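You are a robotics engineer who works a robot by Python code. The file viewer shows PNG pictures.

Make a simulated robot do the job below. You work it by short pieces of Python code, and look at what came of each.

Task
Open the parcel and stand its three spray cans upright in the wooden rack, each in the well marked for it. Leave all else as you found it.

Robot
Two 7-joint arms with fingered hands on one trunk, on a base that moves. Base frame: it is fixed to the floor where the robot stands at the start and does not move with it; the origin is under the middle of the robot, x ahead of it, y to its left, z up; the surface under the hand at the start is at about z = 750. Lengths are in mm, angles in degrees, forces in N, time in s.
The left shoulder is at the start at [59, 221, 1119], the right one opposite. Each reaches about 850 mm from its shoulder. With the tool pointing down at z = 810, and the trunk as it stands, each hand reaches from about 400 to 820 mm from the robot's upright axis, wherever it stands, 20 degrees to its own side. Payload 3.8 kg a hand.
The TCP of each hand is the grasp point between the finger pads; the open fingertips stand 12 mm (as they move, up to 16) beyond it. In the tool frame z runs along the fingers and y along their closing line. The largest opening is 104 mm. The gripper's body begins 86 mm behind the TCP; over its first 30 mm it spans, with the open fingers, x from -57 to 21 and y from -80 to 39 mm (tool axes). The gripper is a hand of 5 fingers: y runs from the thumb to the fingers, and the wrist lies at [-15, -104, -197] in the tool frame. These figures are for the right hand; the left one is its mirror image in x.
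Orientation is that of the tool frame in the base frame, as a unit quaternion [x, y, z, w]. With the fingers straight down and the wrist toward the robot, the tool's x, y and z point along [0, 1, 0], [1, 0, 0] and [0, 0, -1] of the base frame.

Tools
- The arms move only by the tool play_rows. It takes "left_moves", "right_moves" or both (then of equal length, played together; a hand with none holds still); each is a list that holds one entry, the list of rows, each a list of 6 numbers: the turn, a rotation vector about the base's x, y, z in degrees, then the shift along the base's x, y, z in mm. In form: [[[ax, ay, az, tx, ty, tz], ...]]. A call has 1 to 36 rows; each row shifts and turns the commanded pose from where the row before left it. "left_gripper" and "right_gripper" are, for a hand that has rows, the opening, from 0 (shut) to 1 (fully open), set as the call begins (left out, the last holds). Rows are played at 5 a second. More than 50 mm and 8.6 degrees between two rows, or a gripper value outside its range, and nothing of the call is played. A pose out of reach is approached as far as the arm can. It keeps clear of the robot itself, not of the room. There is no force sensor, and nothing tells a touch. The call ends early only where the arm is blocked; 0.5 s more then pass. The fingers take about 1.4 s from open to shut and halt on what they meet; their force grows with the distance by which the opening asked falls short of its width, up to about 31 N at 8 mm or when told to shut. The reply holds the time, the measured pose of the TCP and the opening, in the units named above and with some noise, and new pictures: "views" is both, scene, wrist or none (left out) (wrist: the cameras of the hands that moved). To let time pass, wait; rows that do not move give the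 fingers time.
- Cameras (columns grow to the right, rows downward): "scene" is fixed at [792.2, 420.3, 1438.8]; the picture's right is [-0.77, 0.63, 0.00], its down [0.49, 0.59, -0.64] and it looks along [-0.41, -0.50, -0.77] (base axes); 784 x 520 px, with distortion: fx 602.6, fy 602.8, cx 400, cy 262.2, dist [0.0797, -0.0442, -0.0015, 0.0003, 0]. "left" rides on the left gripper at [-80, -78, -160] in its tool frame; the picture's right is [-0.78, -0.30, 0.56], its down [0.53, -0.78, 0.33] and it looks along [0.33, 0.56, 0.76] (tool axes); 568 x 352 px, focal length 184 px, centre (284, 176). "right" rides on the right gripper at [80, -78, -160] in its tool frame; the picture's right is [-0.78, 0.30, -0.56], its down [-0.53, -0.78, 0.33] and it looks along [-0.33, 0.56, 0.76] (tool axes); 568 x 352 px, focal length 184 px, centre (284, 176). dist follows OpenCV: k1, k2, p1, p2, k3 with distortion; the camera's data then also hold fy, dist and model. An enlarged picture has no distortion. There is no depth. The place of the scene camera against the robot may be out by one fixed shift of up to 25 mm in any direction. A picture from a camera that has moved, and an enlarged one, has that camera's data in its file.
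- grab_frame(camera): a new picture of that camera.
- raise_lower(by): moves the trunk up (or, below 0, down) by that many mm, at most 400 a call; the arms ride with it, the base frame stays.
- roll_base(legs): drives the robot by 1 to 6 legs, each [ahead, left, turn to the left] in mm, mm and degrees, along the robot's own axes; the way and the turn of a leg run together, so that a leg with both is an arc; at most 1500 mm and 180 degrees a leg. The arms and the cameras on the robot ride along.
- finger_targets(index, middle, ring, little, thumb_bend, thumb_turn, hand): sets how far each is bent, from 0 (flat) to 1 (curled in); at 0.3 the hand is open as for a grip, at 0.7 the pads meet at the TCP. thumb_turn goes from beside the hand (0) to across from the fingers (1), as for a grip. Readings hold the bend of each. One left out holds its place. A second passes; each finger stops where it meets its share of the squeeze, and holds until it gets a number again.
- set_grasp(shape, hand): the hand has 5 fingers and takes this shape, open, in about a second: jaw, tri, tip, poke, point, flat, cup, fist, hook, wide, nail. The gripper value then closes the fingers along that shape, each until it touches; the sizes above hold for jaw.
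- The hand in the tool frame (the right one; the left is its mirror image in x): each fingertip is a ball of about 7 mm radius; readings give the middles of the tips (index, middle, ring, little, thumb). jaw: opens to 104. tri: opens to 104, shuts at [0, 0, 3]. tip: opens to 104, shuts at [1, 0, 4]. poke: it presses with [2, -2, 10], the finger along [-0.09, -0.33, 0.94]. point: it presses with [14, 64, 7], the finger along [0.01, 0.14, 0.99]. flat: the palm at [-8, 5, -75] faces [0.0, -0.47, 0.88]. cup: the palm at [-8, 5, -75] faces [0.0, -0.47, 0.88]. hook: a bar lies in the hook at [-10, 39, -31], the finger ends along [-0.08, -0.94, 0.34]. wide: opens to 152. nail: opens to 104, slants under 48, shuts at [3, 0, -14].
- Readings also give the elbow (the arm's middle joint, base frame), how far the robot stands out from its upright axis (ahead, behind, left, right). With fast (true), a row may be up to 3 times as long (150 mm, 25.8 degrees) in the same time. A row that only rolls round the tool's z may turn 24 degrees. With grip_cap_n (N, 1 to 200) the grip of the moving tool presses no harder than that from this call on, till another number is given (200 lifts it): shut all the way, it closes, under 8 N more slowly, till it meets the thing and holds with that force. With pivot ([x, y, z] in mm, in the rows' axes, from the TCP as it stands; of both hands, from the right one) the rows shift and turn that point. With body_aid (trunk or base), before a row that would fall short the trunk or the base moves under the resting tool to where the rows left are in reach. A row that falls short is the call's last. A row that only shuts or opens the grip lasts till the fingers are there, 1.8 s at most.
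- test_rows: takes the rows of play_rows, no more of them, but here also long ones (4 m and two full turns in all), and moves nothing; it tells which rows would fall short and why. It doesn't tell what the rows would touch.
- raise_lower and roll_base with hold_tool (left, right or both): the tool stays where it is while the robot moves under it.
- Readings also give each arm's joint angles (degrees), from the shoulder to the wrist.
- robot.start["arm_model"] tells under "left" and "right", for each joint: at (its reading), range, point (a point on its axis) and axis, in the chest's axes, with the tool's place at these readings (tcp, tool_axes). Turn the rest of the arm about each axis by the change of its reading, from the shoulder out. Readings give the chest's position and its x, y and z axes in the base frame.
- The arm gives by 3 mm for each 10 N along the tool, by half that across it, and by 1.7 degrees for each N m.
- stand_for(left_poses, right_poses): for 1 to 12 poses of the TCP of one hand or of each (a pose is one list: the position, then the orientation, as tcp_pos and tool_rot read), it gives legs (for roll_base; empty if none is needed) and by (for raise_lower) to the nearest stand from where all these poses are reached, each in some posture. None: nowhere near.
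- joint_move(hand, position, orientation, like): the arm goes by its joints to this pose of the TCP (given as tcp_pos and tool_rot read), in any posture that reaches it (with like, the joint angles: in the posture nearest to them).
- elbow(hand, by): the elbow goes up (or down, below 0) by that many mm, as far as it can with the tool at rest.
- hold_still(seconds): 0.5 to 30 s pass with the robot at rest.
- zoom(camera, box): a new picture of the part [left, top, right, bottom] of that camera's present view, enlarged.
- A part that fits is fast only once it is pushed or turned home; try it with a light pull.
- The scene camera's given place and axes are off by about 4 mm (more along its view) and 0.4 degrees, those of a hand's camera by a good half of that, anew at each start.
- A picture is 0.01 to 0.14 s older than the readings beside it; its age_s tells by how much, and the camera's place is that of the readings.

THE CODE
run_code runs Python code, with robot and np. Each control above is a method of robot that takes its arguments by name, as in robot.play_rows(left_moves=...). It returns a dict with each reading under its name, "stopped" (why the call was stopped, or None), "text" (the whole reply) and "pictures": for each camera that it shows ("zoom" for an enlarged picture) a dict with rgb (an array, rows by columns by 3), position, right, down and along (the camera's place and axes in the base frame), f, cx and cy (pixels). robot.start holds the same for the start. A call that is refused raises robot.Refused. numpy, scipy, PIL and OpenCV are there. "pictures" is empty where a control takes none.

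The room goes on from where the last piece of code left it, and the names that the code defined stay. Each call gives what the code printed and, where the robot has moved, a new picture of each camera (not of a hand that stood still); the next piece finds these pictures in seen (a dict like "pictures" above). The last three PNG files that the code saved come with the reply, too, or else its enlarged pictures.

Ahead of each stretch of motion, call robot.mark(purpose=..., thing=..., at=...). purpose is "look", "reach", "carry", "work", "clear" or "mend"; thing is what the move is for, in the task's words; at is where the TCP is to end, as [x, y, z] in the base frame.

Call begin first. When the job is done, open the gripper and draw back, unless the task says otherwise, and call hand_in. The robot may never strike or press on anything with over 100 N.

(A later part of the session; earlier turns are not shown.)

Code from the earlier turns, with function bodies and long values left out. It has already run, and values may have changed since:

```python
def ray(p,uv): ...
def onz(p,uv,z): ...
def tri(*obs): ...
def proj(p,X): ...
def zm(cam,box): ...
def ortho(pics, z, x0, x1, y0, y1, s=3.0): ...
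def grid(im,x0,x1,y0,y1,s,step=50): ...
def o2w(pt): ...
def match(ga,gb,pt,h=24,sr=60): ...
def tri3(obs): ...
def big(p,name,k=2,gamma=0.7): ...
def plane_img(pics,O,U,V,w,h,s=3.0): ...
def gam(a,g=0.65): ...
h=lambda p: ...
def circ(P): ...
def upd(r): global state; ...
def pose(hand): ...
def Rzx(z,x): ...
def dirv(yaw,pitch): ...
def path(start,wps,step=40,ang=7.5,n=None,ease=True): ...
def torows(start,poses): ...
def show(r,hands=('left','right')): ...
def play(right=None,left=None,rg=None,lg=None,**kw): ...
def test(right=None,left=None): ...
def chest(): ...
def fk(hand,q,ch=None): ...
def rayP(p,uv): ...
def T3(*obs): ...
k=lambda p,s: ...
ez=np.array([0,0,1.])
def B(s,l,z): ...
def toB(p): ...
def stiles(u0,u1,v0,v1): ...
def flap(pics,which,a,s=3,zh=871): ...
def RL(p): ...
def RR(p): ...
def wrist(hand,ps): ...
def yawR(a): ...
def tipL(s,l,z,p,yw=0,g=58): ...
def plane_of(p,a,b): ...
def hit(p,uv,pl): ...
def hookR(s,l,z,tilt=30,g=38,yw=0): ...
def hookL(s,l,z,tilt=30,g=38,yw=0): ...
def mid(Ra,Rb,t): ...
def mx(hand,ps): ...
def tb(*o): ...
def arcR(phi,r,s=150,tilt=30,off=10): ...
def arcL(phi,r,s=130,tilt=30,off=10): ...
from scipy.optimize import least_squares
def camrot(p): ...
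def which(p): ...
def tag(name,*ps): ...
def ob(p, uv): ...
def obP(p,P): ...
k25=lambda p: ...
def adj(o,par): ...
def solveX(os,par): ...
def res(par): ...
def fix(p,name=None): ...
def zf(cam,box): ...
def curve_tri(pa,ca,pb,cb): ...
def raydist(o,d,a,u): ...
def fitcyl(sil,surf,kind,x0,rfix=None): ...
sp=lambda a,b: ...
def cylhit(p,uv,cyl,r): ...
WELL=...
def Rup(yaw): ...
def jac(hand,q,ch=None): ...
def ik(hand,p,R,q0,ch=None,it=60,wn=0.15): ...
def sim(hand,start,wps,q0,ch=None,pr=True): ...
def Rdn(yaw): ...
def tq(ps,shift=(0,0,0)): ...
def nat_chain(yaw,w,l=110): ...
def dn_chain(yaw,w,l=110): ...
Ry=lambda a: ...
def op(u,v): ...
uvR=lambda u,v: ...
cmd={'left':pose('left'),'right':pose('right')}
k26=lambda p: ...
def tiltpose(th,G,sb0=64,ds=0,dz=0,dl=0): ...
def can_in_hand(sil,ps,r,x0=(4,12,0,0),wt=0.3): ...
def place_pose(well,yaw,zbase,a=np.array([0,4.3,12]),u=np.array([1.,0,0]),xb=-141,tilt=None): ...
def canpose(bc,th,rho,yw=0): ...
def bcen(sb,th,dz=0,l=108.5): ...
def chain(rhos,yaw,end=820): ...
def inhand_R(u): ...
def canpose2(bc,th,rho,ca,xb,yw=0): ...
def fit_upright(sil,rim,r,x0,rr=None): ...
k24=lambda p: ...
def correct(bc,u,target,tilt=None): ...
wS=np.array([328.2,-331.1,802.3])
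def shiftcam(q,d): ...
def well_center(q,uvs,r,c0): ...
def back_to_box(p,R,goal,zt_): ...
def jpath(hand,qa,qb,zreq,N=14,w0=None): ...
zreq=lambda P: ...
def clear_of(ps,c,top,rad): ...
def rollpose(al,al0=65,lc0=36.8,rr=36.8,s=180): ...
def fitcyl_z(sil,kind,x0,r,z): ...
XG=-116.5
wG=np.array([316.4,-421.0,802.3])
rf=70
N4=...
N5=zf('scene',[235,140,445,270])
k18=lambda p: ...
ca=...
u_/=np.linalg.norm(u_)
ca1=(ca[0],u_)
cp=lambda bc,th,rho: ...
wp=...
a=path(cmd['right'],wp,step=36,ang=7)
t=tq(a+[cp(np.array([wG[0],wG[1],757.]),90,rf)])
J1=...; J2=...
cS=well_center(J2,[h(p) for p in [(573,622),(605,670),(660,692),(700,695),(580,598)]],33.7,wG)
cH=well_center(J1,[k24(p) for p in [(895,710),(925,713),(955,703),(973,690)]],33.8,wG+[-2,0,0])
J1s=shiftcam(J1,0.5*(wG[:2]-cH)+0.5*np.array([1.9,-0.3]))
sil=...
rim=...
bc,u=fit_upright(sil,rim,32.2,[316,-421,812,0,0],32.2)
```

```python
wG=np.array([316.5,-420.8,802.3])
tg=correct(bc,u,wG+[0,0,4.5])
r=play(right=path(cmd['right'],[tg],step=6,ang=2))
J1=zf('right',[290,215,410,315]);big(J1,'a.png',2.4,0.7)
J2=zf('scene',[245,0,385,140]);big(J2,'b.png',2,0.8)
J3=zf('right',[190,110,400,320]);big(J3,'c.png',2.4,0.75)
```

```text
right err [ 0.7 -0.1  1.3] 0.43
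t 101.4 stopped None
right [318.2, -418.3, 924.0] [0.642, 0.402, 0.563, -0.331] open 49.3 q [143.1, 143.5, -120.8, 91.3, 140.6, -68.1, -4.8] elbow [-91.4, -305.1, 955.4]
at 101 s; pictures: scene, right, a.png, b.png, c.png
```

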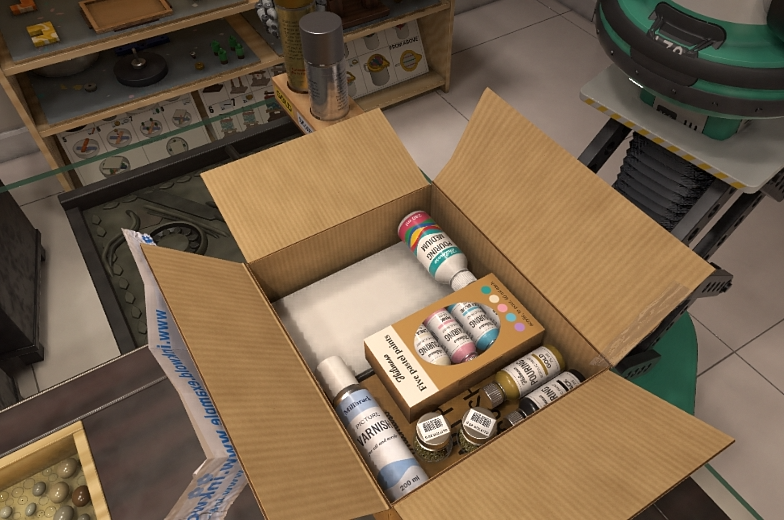

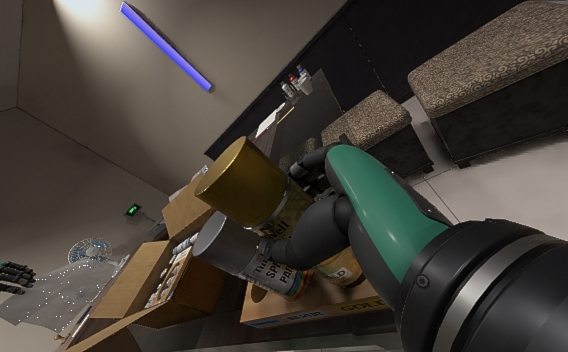

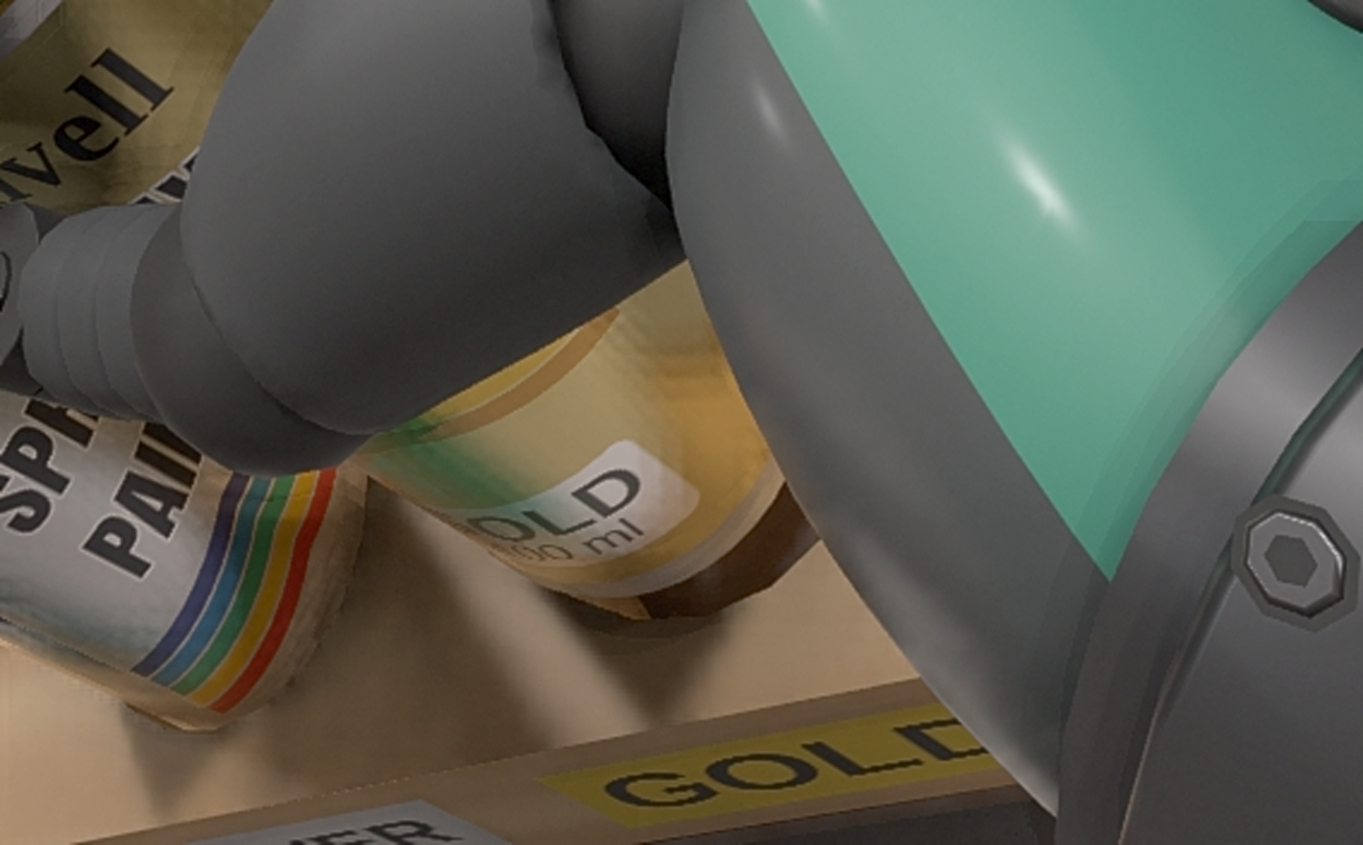

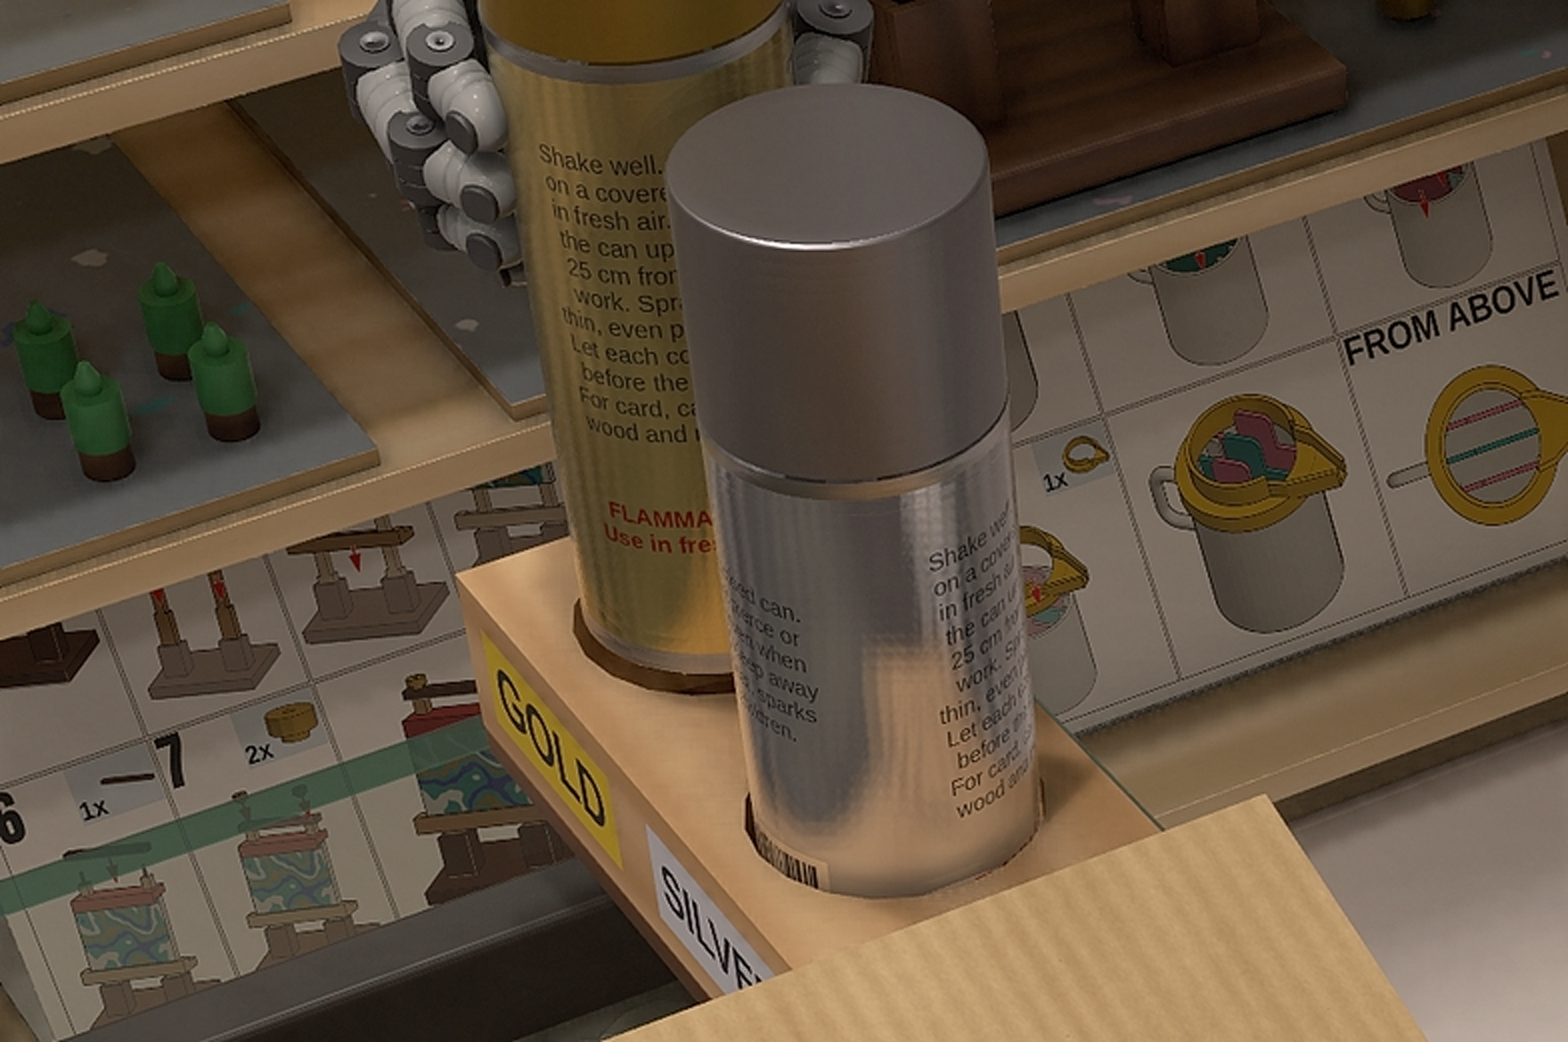

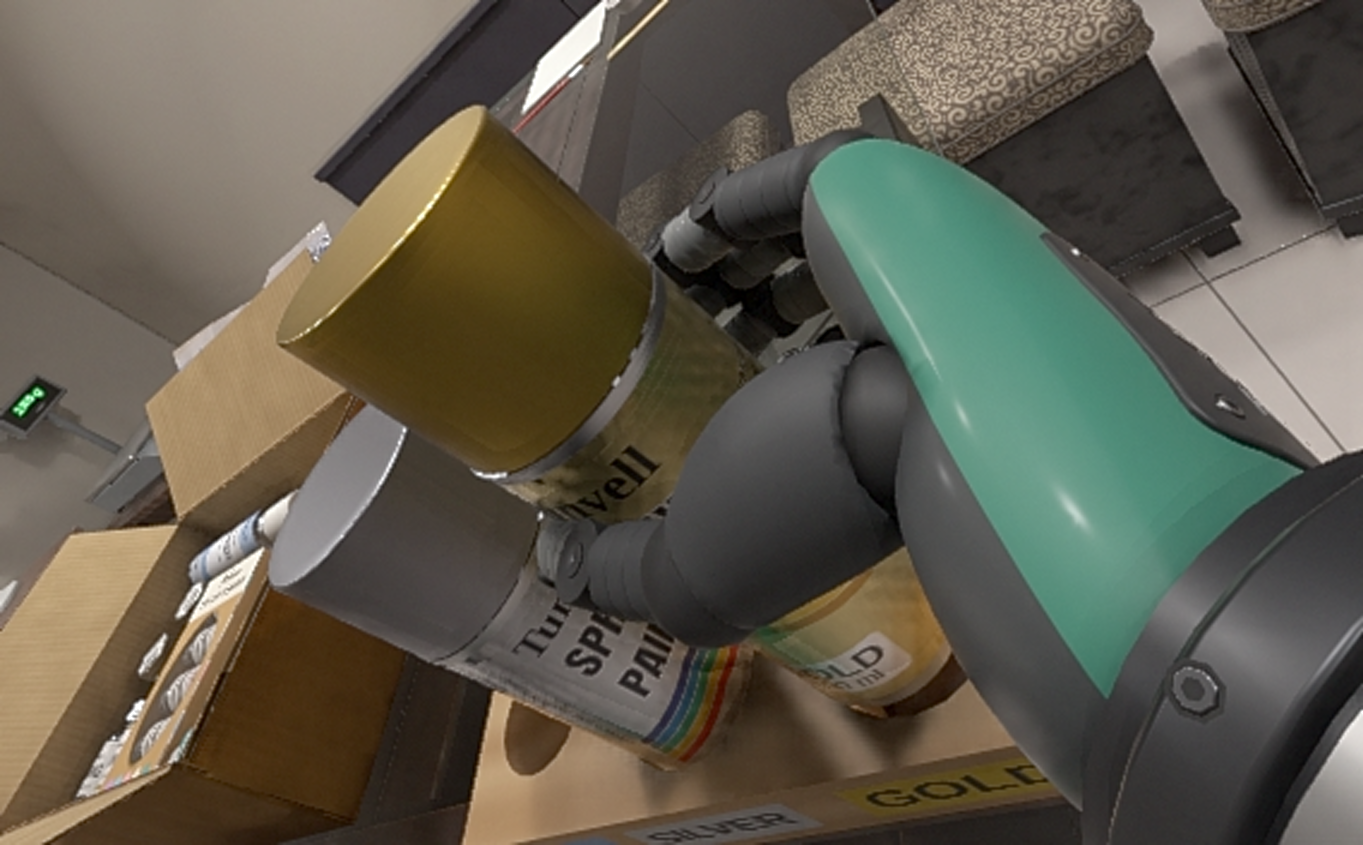

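```python
import inspect
print(cmd['right'][0], pose('right')[0])
r=robot.grab_frame(camera='scene'); big(r['pictures']['scene'],'a.png',2)
r=robot.grab_frame(camera='right'); big(r['pictures']['right'],'b.png',2)
```

```text
[ 317.5 -418.2  922.7] [ 318.2 -418.3  924. ]
at 101 s; pictures: a.png, b.png
```

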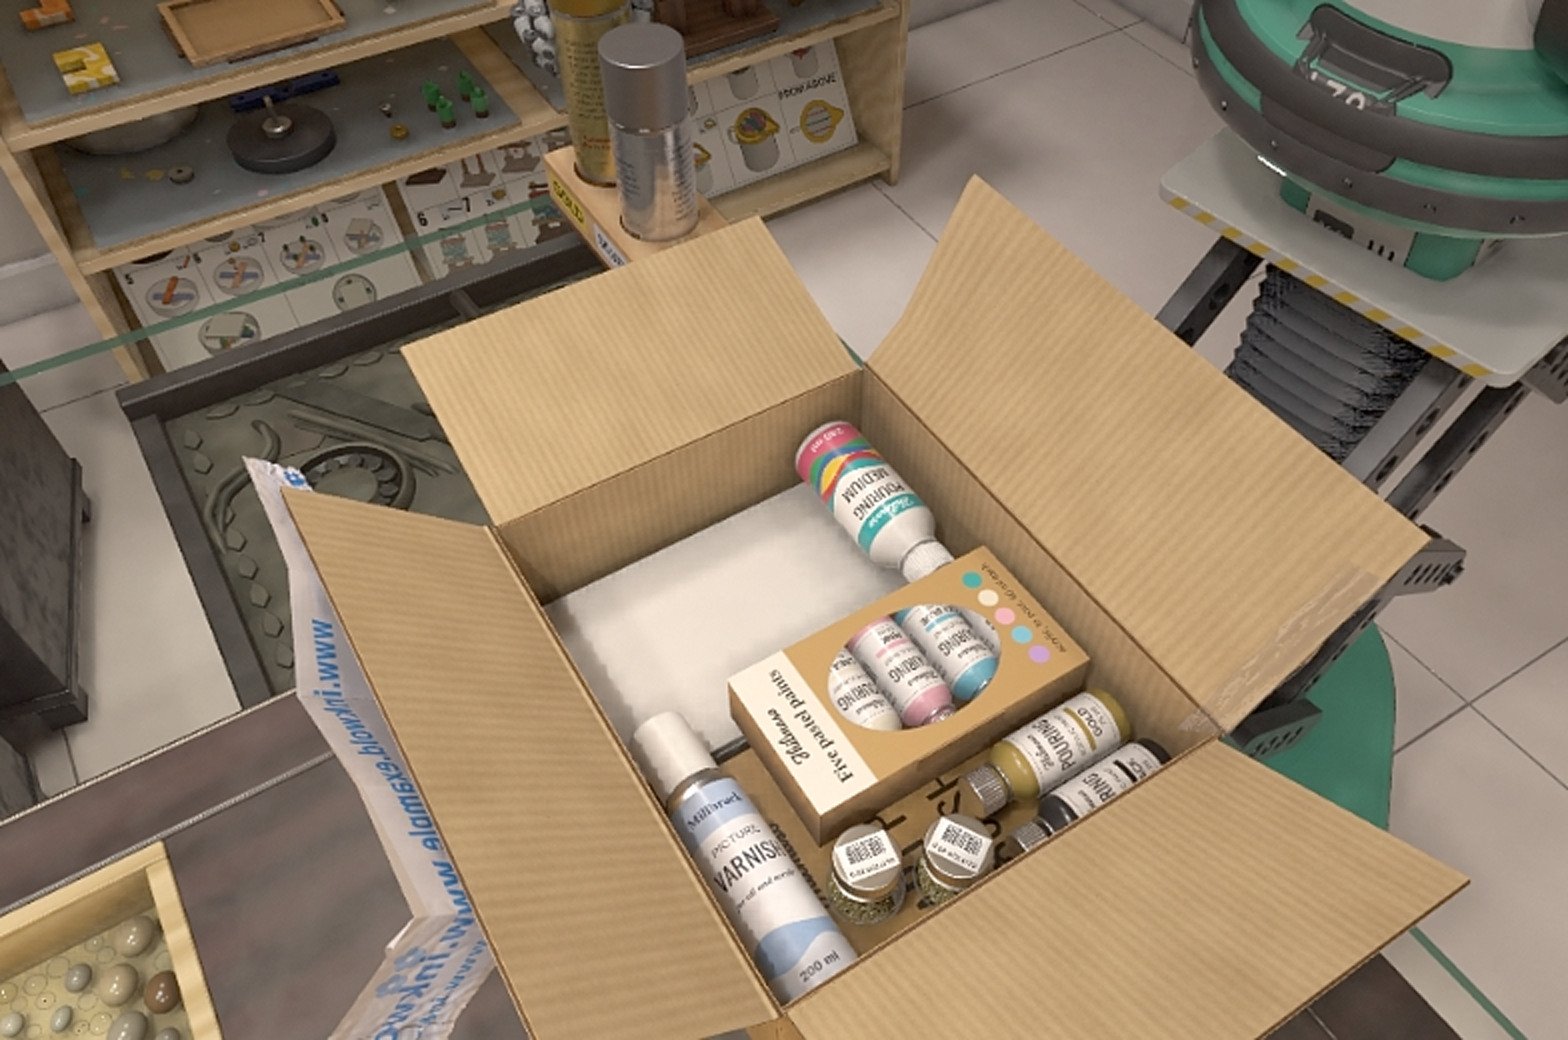

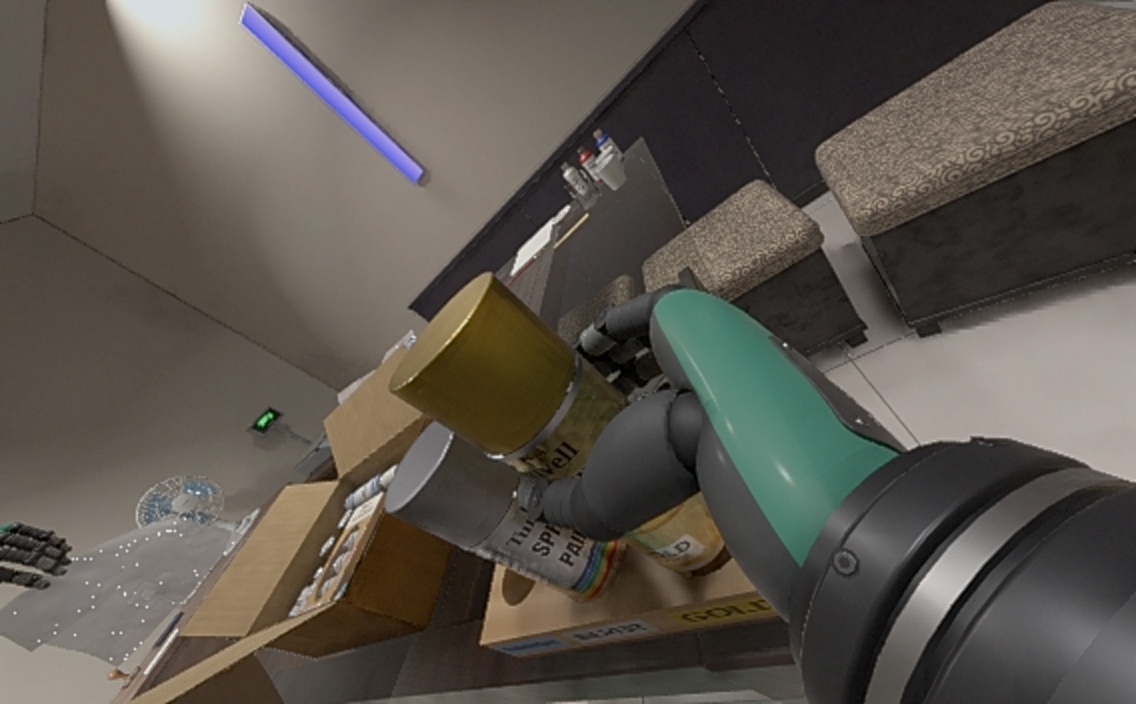

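```python
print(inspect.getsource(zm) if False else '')
K1=zf('scene',[265,60,335,115]); big(K1,'a.png',1.4)
K2=zf('right',[300,240,390,305]); big(K2,'b.png',2,0.55)
p,R=cmd['right']
ps=[(p-ez*d,R) for d in np.arange(3,49,3)]
print(tq(ps))
```

```text
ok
at 101 s; pictures: scene, a.png, b.png
```

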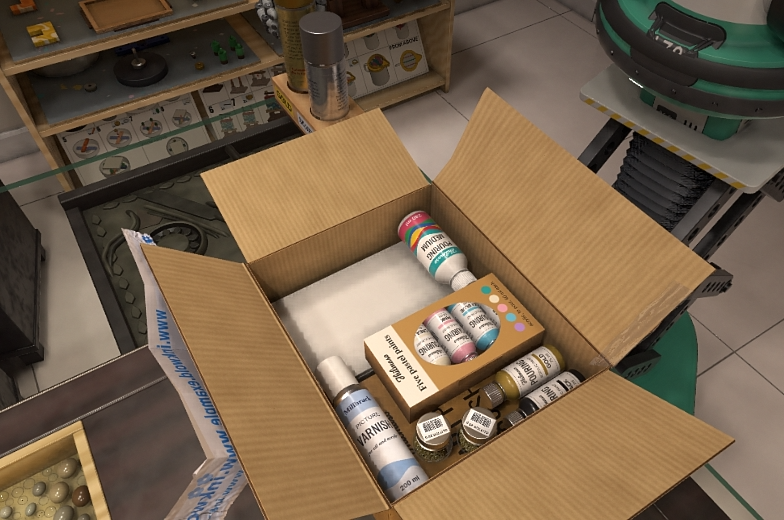

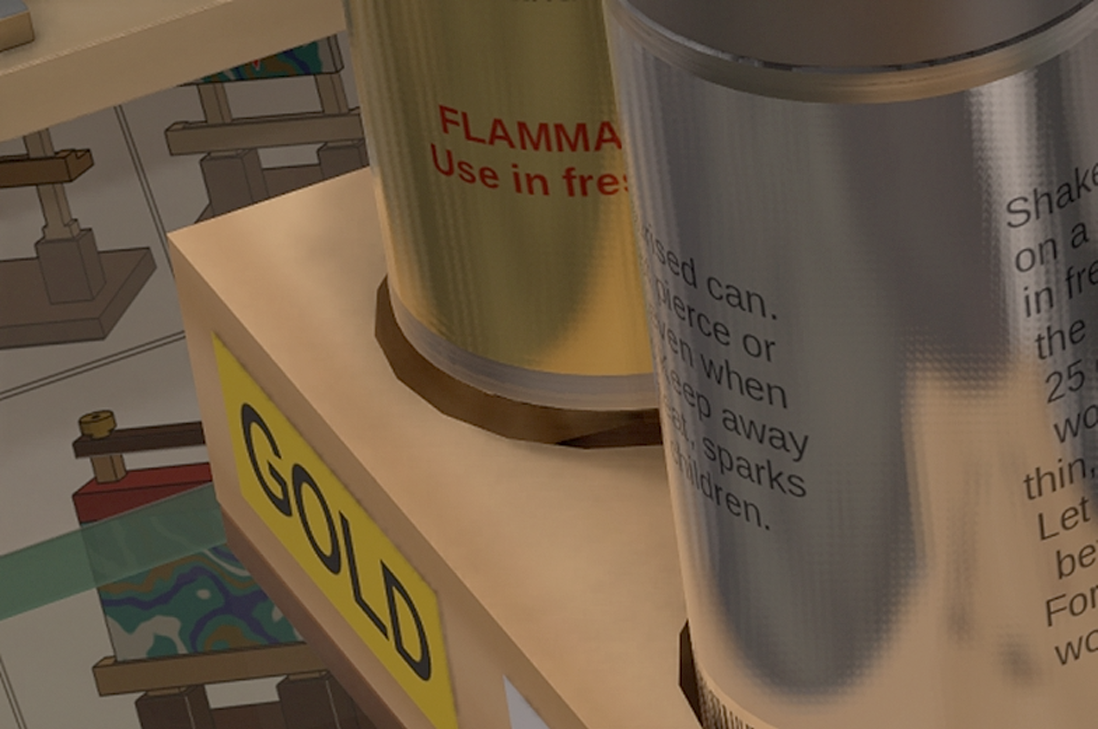

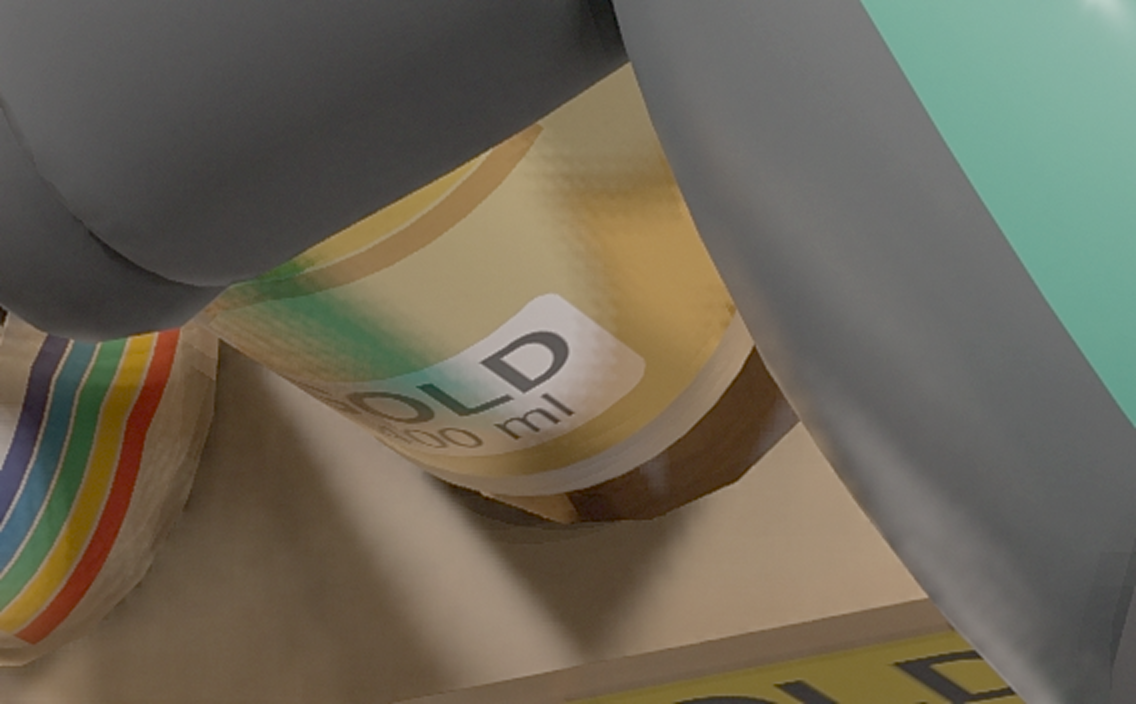

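```python
s1=lambda L:[(K1,(u/1.4,v/1.4)) for u,v in L]; s2=lambda L:[(K2,(u/2,v/2)) for u,v in L]
c1=well_center(K1,[uv for _,uv in s1([(378,290),(375,335),(398,378),(452,414),(525,438),(586,448),(655,445)])],33.75,wG)
c2=well_center(K2,[uv for _,uv in s2([(470,515),(580,523),(655,518),(735,484),(798,424)])],33.75,wG)
print(c1,c2,wG)
A=shiftcam(K1,np.r_[wG[:2]-c1,0]) if True else None
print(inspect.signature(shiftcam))
```

```text
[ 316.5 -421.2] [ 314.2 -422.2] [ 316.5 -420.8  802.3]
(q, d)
at 101 s; pictures: none, as the robot has not moved
```

```python
def sh(q,d):
    q=dict(q);q['position']=np.array(q['position'])+np.array(d);return q
K1s=sh(K1,np.r_[wG[:2]-c1,0]);K2s=sh(K2,np.r_[wG[:2]-c2,0])
s1=lambda L:[(K1s,(u/1.4,v/1.4)) for u,v in L]; s2=lambda L:[(K2s,(u/2,v/2)) for u,v in L]
sil=s1([(345,10),(385,270)])+s2([(215,325),(400,452)])
rim=s1([(400,325),(440,366),(500,395),(580,410),(650,410)])+s2([(440,478),(520,496),(600,483),(680,437),(750,348)])
for r_ in (32.5,):
    for rr in (31.5,32.5): a,u=fit_upright(sil,rim,r_,[316,-420,807,0,0],rr)
```

```text
base [ 316.8 -418.8  808. ] tilt x,y deg [1.1 0.5] res [-1.5 -0.7 -1.8 -0.8  0.1 -0.2 -0.2 -0.   0.5  0.4  0.1 -0.1 -0.2 -0.3]
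base [ 316.1 -420.4  809.9] tilt x,y deg [3.2 4.3] res [-1.8 -0.8 -1.9 -0.2 -0.2 -0.  -0.   0.   0.4  0.  -0.3 -0.3 -0.1 -0.1]
at 101 s; pictures: none, as the robot has not moved
```

```python
for r_ in (31,31.5,32):
    for rr in (r_-1,r_): print(r_,rr,end=' ');a,u=fit_upright(sil,rim,r_,[316,-420,807,0,0],rr)
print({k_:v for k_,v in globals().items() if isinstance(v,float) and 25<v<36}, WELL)
```

```text
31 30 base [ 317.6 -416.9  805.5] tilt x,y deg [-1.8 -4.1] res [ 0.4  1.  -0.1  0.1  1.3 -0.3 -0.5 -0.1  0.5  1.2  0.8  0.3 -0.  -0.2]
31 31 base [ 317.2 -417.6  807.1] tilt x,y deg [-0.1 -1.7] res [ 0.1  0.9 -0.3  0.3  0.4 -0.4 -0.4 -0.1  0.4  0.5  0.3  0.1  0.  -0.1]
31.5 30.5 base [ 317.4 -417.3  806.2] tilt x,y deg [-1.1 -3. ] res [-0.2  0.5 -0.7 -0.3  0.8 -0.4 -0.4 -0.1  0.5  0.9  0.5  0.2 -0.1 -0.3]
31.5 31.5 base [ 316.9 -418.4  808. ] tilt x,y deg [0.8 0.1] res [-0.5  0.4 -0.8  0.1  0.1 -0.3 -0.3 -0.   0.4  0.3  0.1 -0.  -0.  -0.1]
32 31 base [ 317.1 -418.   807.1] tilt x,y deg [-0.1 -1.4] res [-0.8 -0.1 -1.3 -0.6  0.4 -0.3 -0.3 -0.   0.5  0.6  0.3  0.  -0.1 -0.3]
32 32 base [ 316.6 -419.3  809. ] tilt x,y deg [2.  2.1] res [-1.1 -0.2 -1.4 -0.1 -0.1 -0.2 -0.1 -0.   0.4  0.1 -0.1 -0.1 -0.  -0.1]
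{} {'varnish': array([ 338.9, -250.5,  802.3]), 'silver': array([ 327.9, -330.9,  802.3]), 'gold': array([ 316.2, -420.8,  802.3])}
at 101 s; pictures: none, as the robot has not moved
```

```python
p,R=cmd['right']
robot.mark(purpose='carry',thing='gold spray can',at=[317,-419.6,876])
d=np.array([-0.4,-1.4,0])
ps=[(p+d-ez*z_,R) for z_ in (1.5,4,7,10,13,16)]
r=play(right=ps)
K3=zf('scene',[265,60,335,115]); big(K3,'a.png',1.4)
K4=zf('right',[300,235,390,300]); big(K4,'b.png',2,0.55)
```

```text
right err [-0.9 -1.1  7.7] 0.82
t 103.1 stopped None
right [316.2, -420.7, 914.4] [0.638, 0.404, 0.568, -0.327] open 49.3 q [144.6, 143.7, -122.2, 89.0, 140.9, -68.8, -7.0] elbow [-84.2, -301.2, 953.3]
at 103 s; pictures: scene, right, a.png, b.png
```

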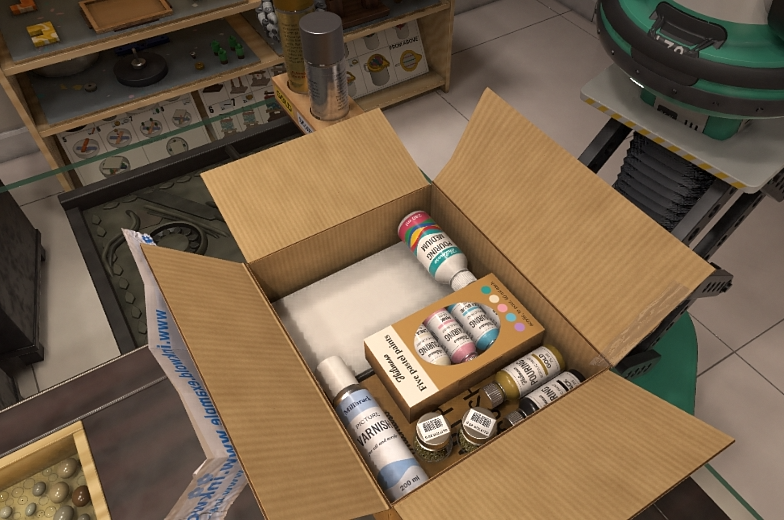

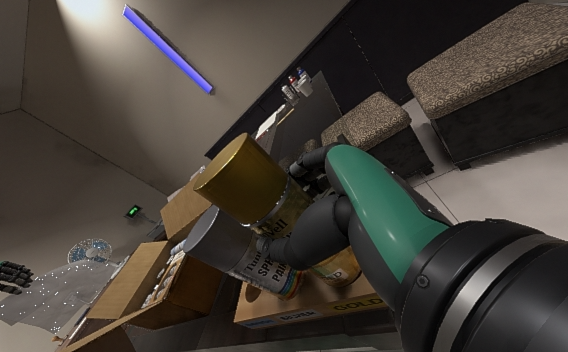

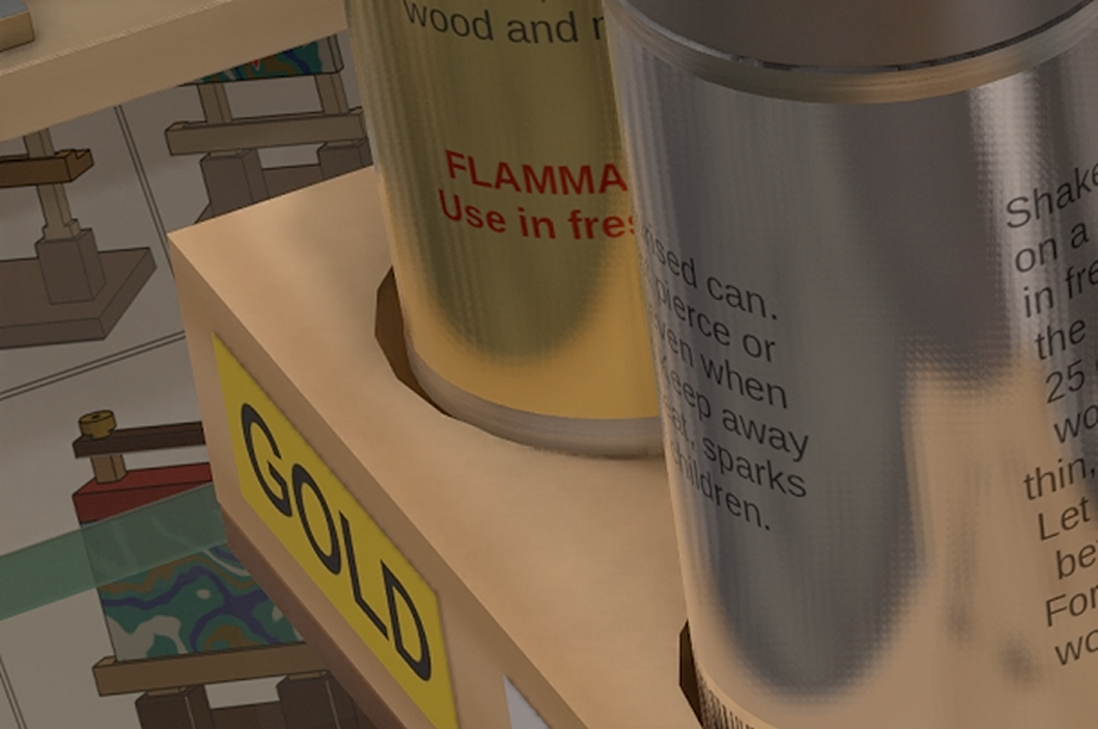

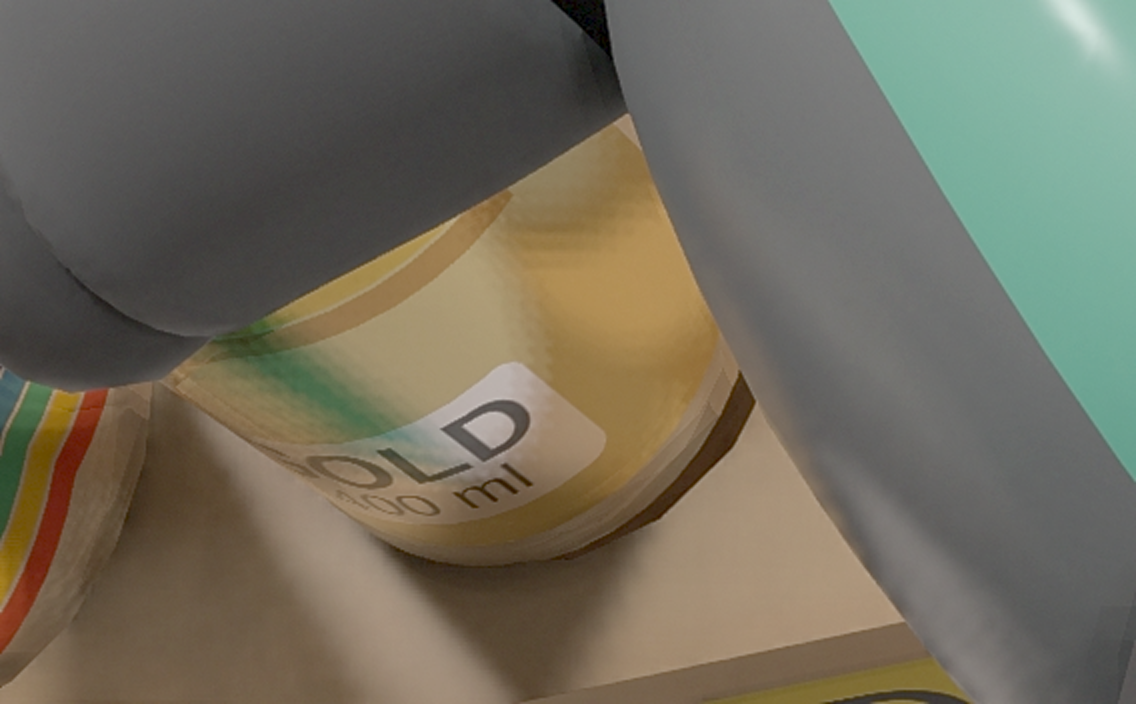

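```python
c3=well_center(K3,[(u/1.4,v/1.4) for u,v in [(378,290),(375,335),(398,378)]],33.75,wG)
K3s=sh(K3,np.r_[wG[:2]-c1,0]);K4s=sh(K4,np.r_[wG[:2]-c2,0])
print([ (onz(K4s,(u/2,v/2),802.3)-wG).round(1) for u,v in [(580,555),(660,520),(730,450),(755,402)]])
P1=np.array([onz(K3s,(u/1.4,v/1.4),802.3) for u,v in [(425,393),(455,418),(510,440),(580,454),(650,456)]])
P2=np.array([onz(K4s,(u/2,v/2),802.3) for u,v in [(400,548),(470,565),(550,558),(620,525),(690,455),(738,375)]])
for P in (P1,P2):
    print((P-wG)[:,:2].round(1), np.linalg.norm((P-wG)[:,:2],axis=1).round(1))
P=np.r_[P1,P2][:,:2]
s=least_squares(lambda x:np.linalg.norm(P-x[:2],axis=1)-x[2],[316,-420,31.5]);print(s.x,s.fun)
s3=lambda L:[(K3s,(u/1.4,v/1.4)) for u,v in L]; s4=lambda L:[(K4s,(u/2,v/2)) for u,v in L]
sil=s3([(346,10),(408,340)])+s4([(165,380),(370,528)])
rim=s3([(425,393),(455,418),(510,440),(580,454),(650,456)])+s4([(400,548),(470,565),(550,558),(620,525),(690,455),(738,375)])
a,u=fit_upright(sil,rim,31.5,[316,-420,803,0,0],31.5)
K5=zf('scene',[255,0,365,125]); big(K5,'a.png',1.6)
K6=zf('right',[180,120,400,320]); big(K6,'b.png',2.4,0.55)
```

```text
[array([-34.5,   3.4,   0. ]), array([-34.4,  -6.3,   0. ]), array([-30.9, -15.9,   0. ]), array([-27.6, -20.2,   0. ])]
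[[32.7  0.8]
 [32.8  8.2]
 [30.  16.9]
 [24.7 25.4]
 [17.9 31.7]] [32.8 33.8 34.4 35.4 36.3]
[[-26.6  24.1]
 [-31.1  16.1]
 [-33.6   6.8]
 [-33.3  -1.9]
 [-29.8 -11.7]
 [-24.5 -19.5]] [35.9 35.  34.3 33.4 32.  31.3]
[ 316.1 -417.2   33.3] [-0.1  0.2 -0.2 -0.1  0.2 -0.  -0.1  0.1  0.1 -0.2  0.1]
base [ 316.2 -415.1  799.5] tilt x,y deg [-1.2 -5.6] res [ 0.7  1.   0.5  0.1  0.6  0.  -0.6 -0.3  0.4  0.5  0.4  0.4  0.1 -0.3  0.1]
at 103 s; pictures: a.png, b.png
```

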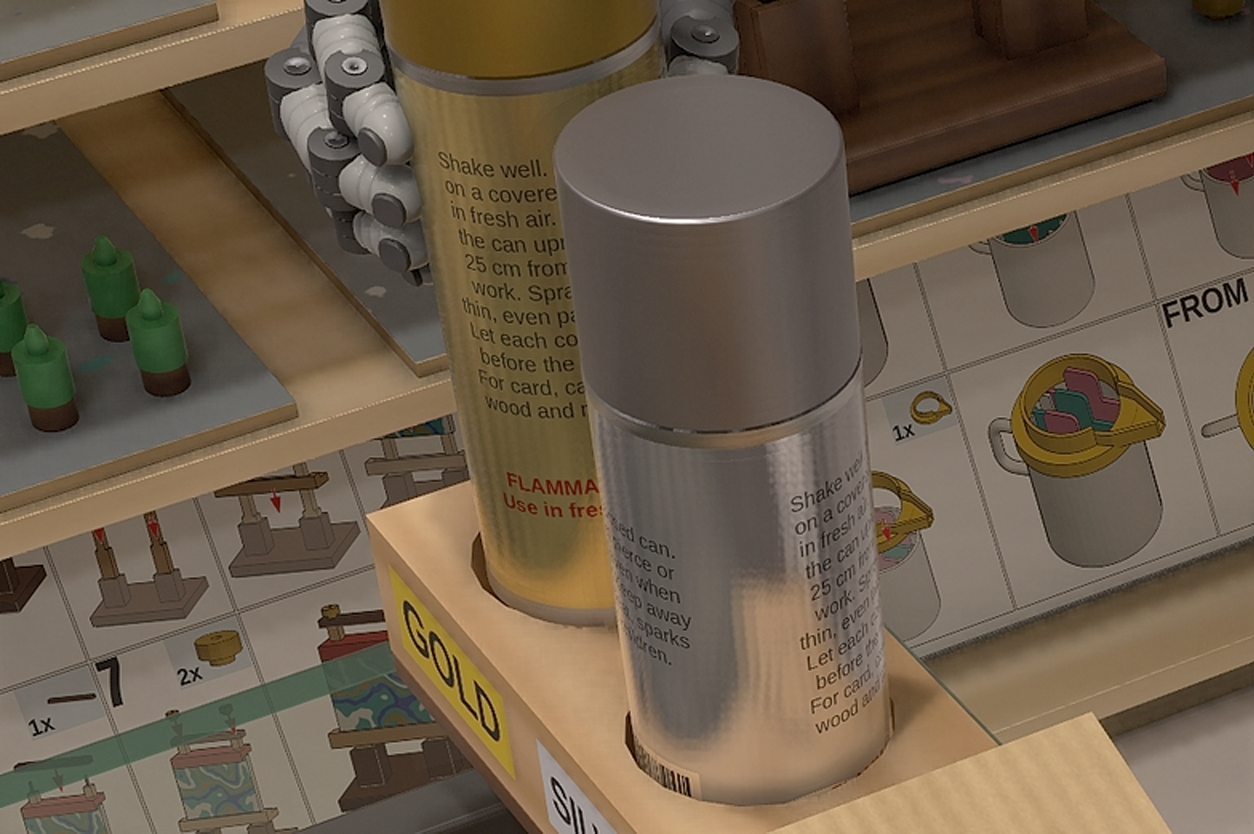

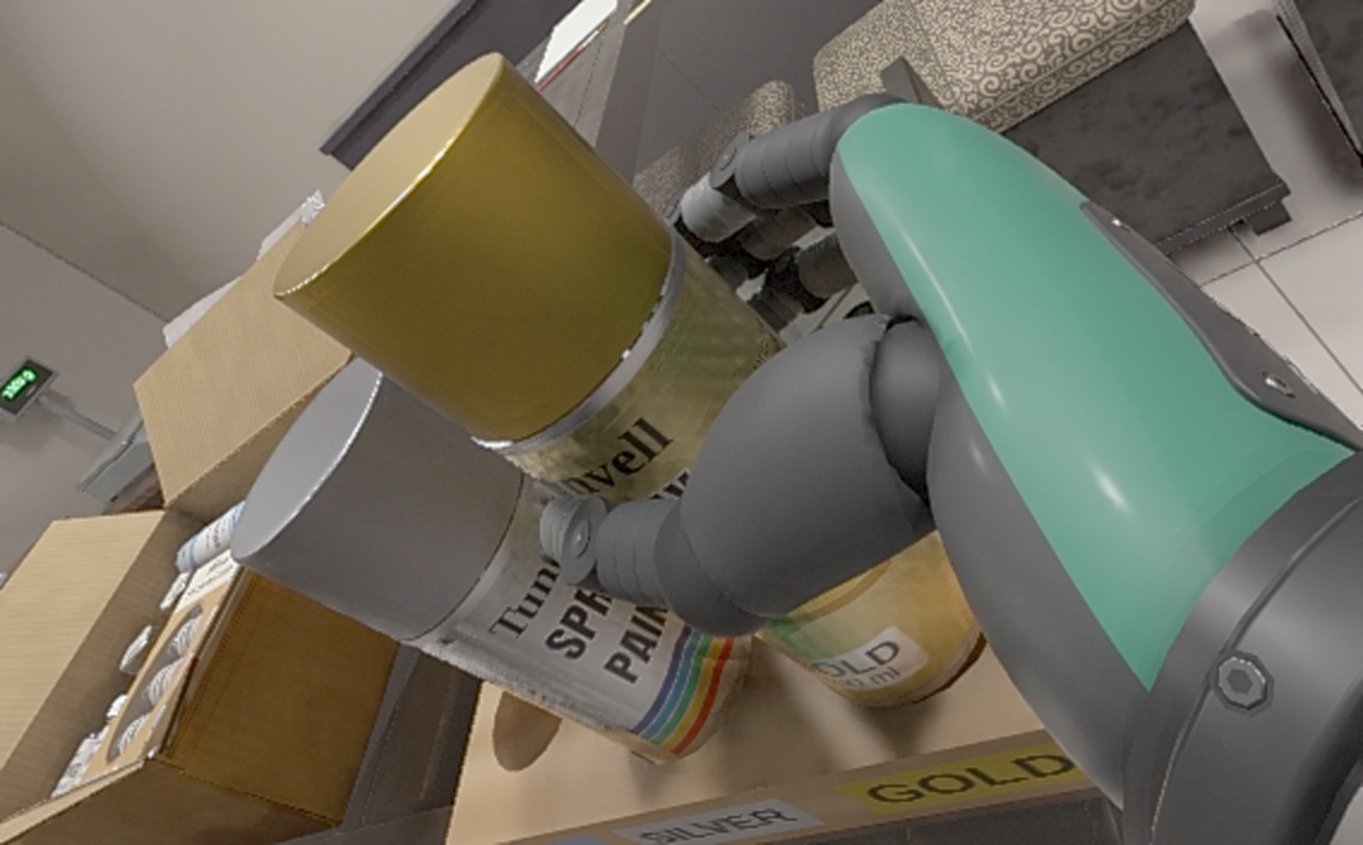

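```python
p,R=cmd['right']
robot.mark(purpose='mend',thing='gold spray can',at=[317.3,-423,919])
ps=[(p+np.array([0,0,7.]),R),(p+np.array([0.1,-1,11.5]),R),(p+np.array([0.2,-3.2,12]),R)]
r=play(right=ps)
K3=zf('scene',[265,60,335,115]); big(K3,'a.png',1.4)
K4=zf('right',[300,235,390,300]); big(K4,'b.png',2,0.55)
```

```text
right err [ 0.4 -0.2 -0.1] 0.43
t 104.1 stopped None
right [317.7, -423.0, 918.6] [0.642, 0.402, 0.562, -0.331] open 48.9 q [143.7, 143.0, -121.3, 89.8, 140.7, -68.6, -5.5] elbow [-86.4, -306.7, 954.8]
at 104 s; pictures: scene, right, a.png, b.png
```

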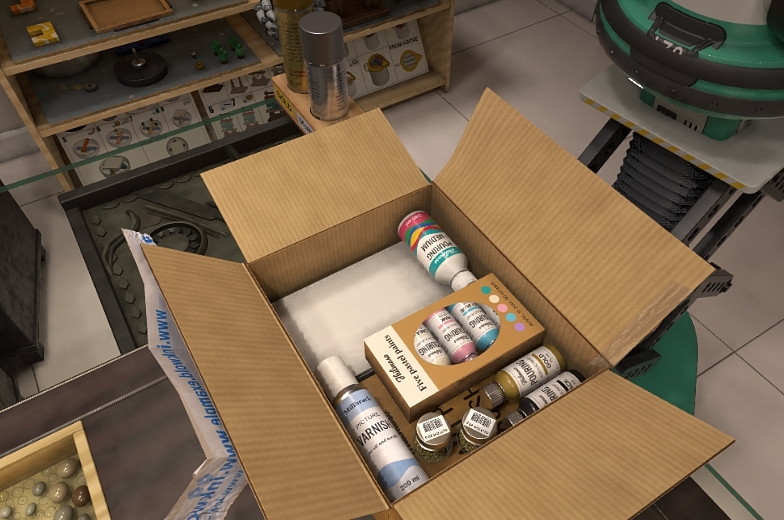

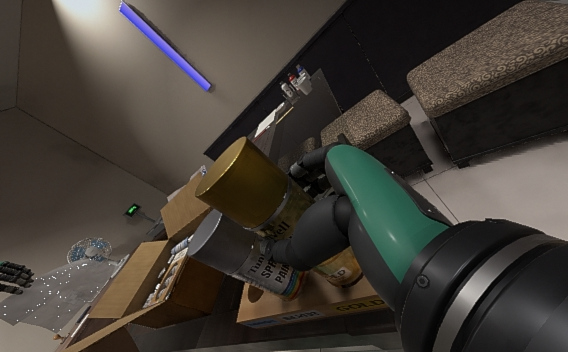

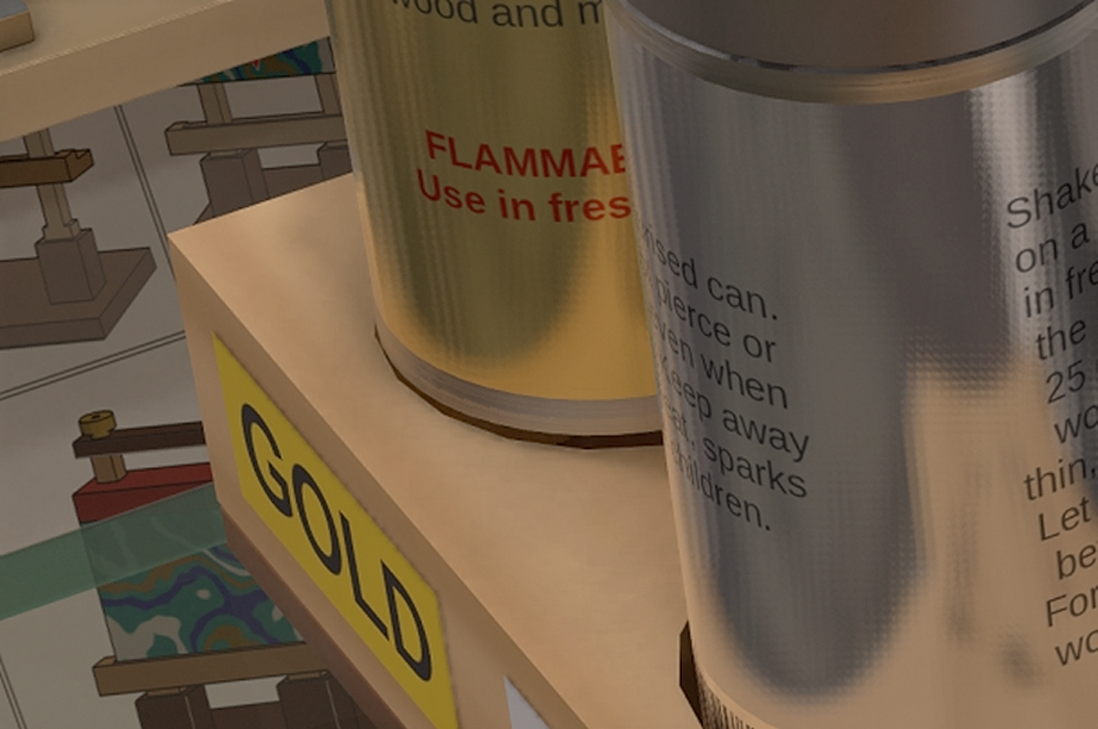

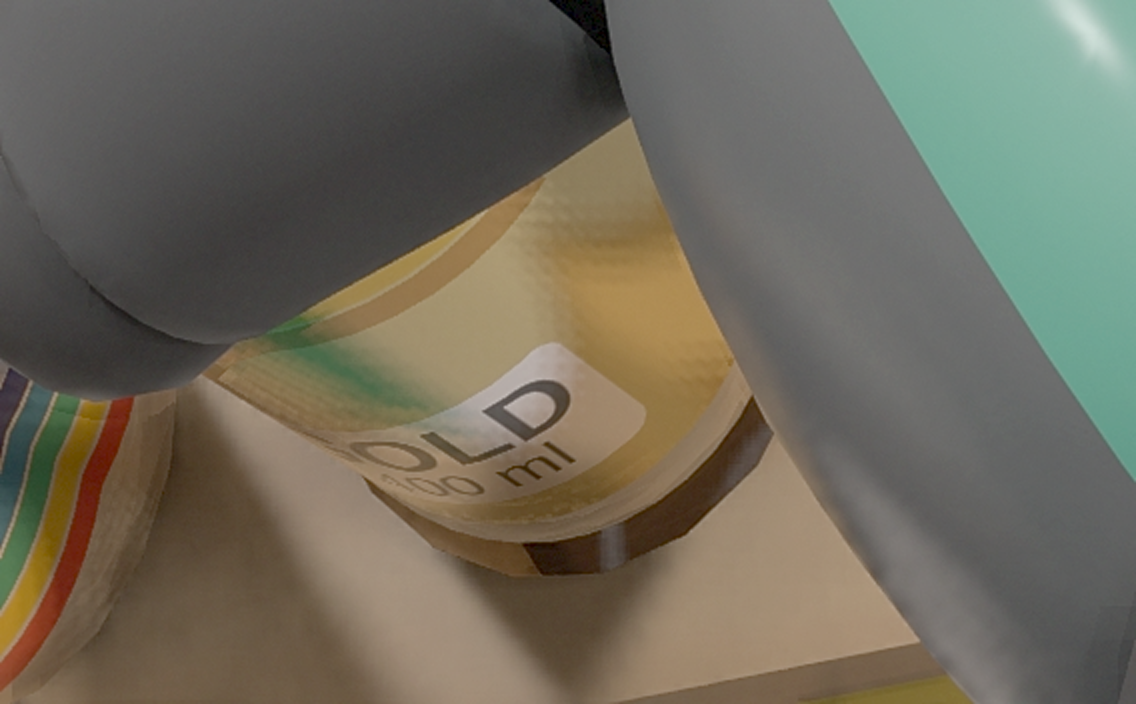

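```python
w4=[(372,490),(435,548),(510,576),(600,573),(688,540),(755,470),(775,432)]
c4=well_center(K4,[(u/2,v/2) for u,v in w4],33.75,wG);print(c4)
K3s=sh(K3,np.r_[wG[:2]-c1,0]);K4s=sh(K4,np.r_[wG[:2]-c4,0])
print('well',np.array([np.linalg.norm((onz(K4s,(u/2,v/2),802.3)-wG)[:2]) for u,v in w4]).round(1))
for z_ in (801.5,802.3,803.3):
    P1=np.array([onz(K3s,(u/1.4,v/1.4),z_) for u,v in [(380,335),(402,372),(450,405),(520,429),(590,436),(655,429)]])
    P2=np.array([onz(K4s,(u/2,v/2),z_) for u,v in [(400,505),(460,535),(525,544),(610,527),(690,474),(750,398)]])
    P=np.r_[P1,P2][:,:2]
    s=least_squares(lambda x:np.linalg.norm(P-x[:2],axis=1)-x[2],[316,-420,31.5]);print(z_,s.x,s.x[:2]-wG[:2],s.fun)
```

```text
[ 314.3 -421.9]
well [33.6 33.8 33.8 33.7 34.2 33.8 33.3]
801.5 [ 317.4 -420.9   30.7] [ 0.9 -0.1] [ 1.7  0.9 -0.2 -0.7 -1.1 -1.8  2.3  1.3  0.4 -0.5 -1.1 -1.2]
802.3 [ 317.6 -420.6   31.1] [1.1 0.2] [ 1.2  0.7 -0.1 -0.5 -0.7 -1.4  1.7  0.9  0.2 -0.3 -0.8 -0.8]
803.3 [ 317.9 -420.3   31.7] [1.4 0.5] [ 0.6  0.4 -0.1 -0.1 -0.2 -0.9  0.9  0.5  0.1 -0.2 -0.5 -0.4]
at 104 s; pictures: none, as the robot has not moved
```

```python
p,R=cmd['right']
robot.mark(purpose='carry',thing='gold spray can',at=[315.7,-423.4,874])
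d=np.array([-1.6,-0.6,0])
ps=[(p+d-ez*z_,R) for z_ in (0,0.5,2.5,5,8)]
r=play(right=ps)
K3=zf('scene',[265,60,335,115]); big(K3,'a.png',1.4)
K4=zf('right',[300,235,390,300]); big(K4,'b.png',2,0.55)
```

```text
right err [ 0.1 -0.1  0.9] 0.43
t 105.8 stopped None
right [315.8, -423.5, 911.6] [0.642, 0.402, 0.563, -0.331] open 48.9 q [144.2, 143.3, -122.0, 88.7, 140.7, -69.1, -6.6] elbow [-85.7, -303.8, 955.4]
at 106 s; pictures: scene, right, a.png, b.png
```

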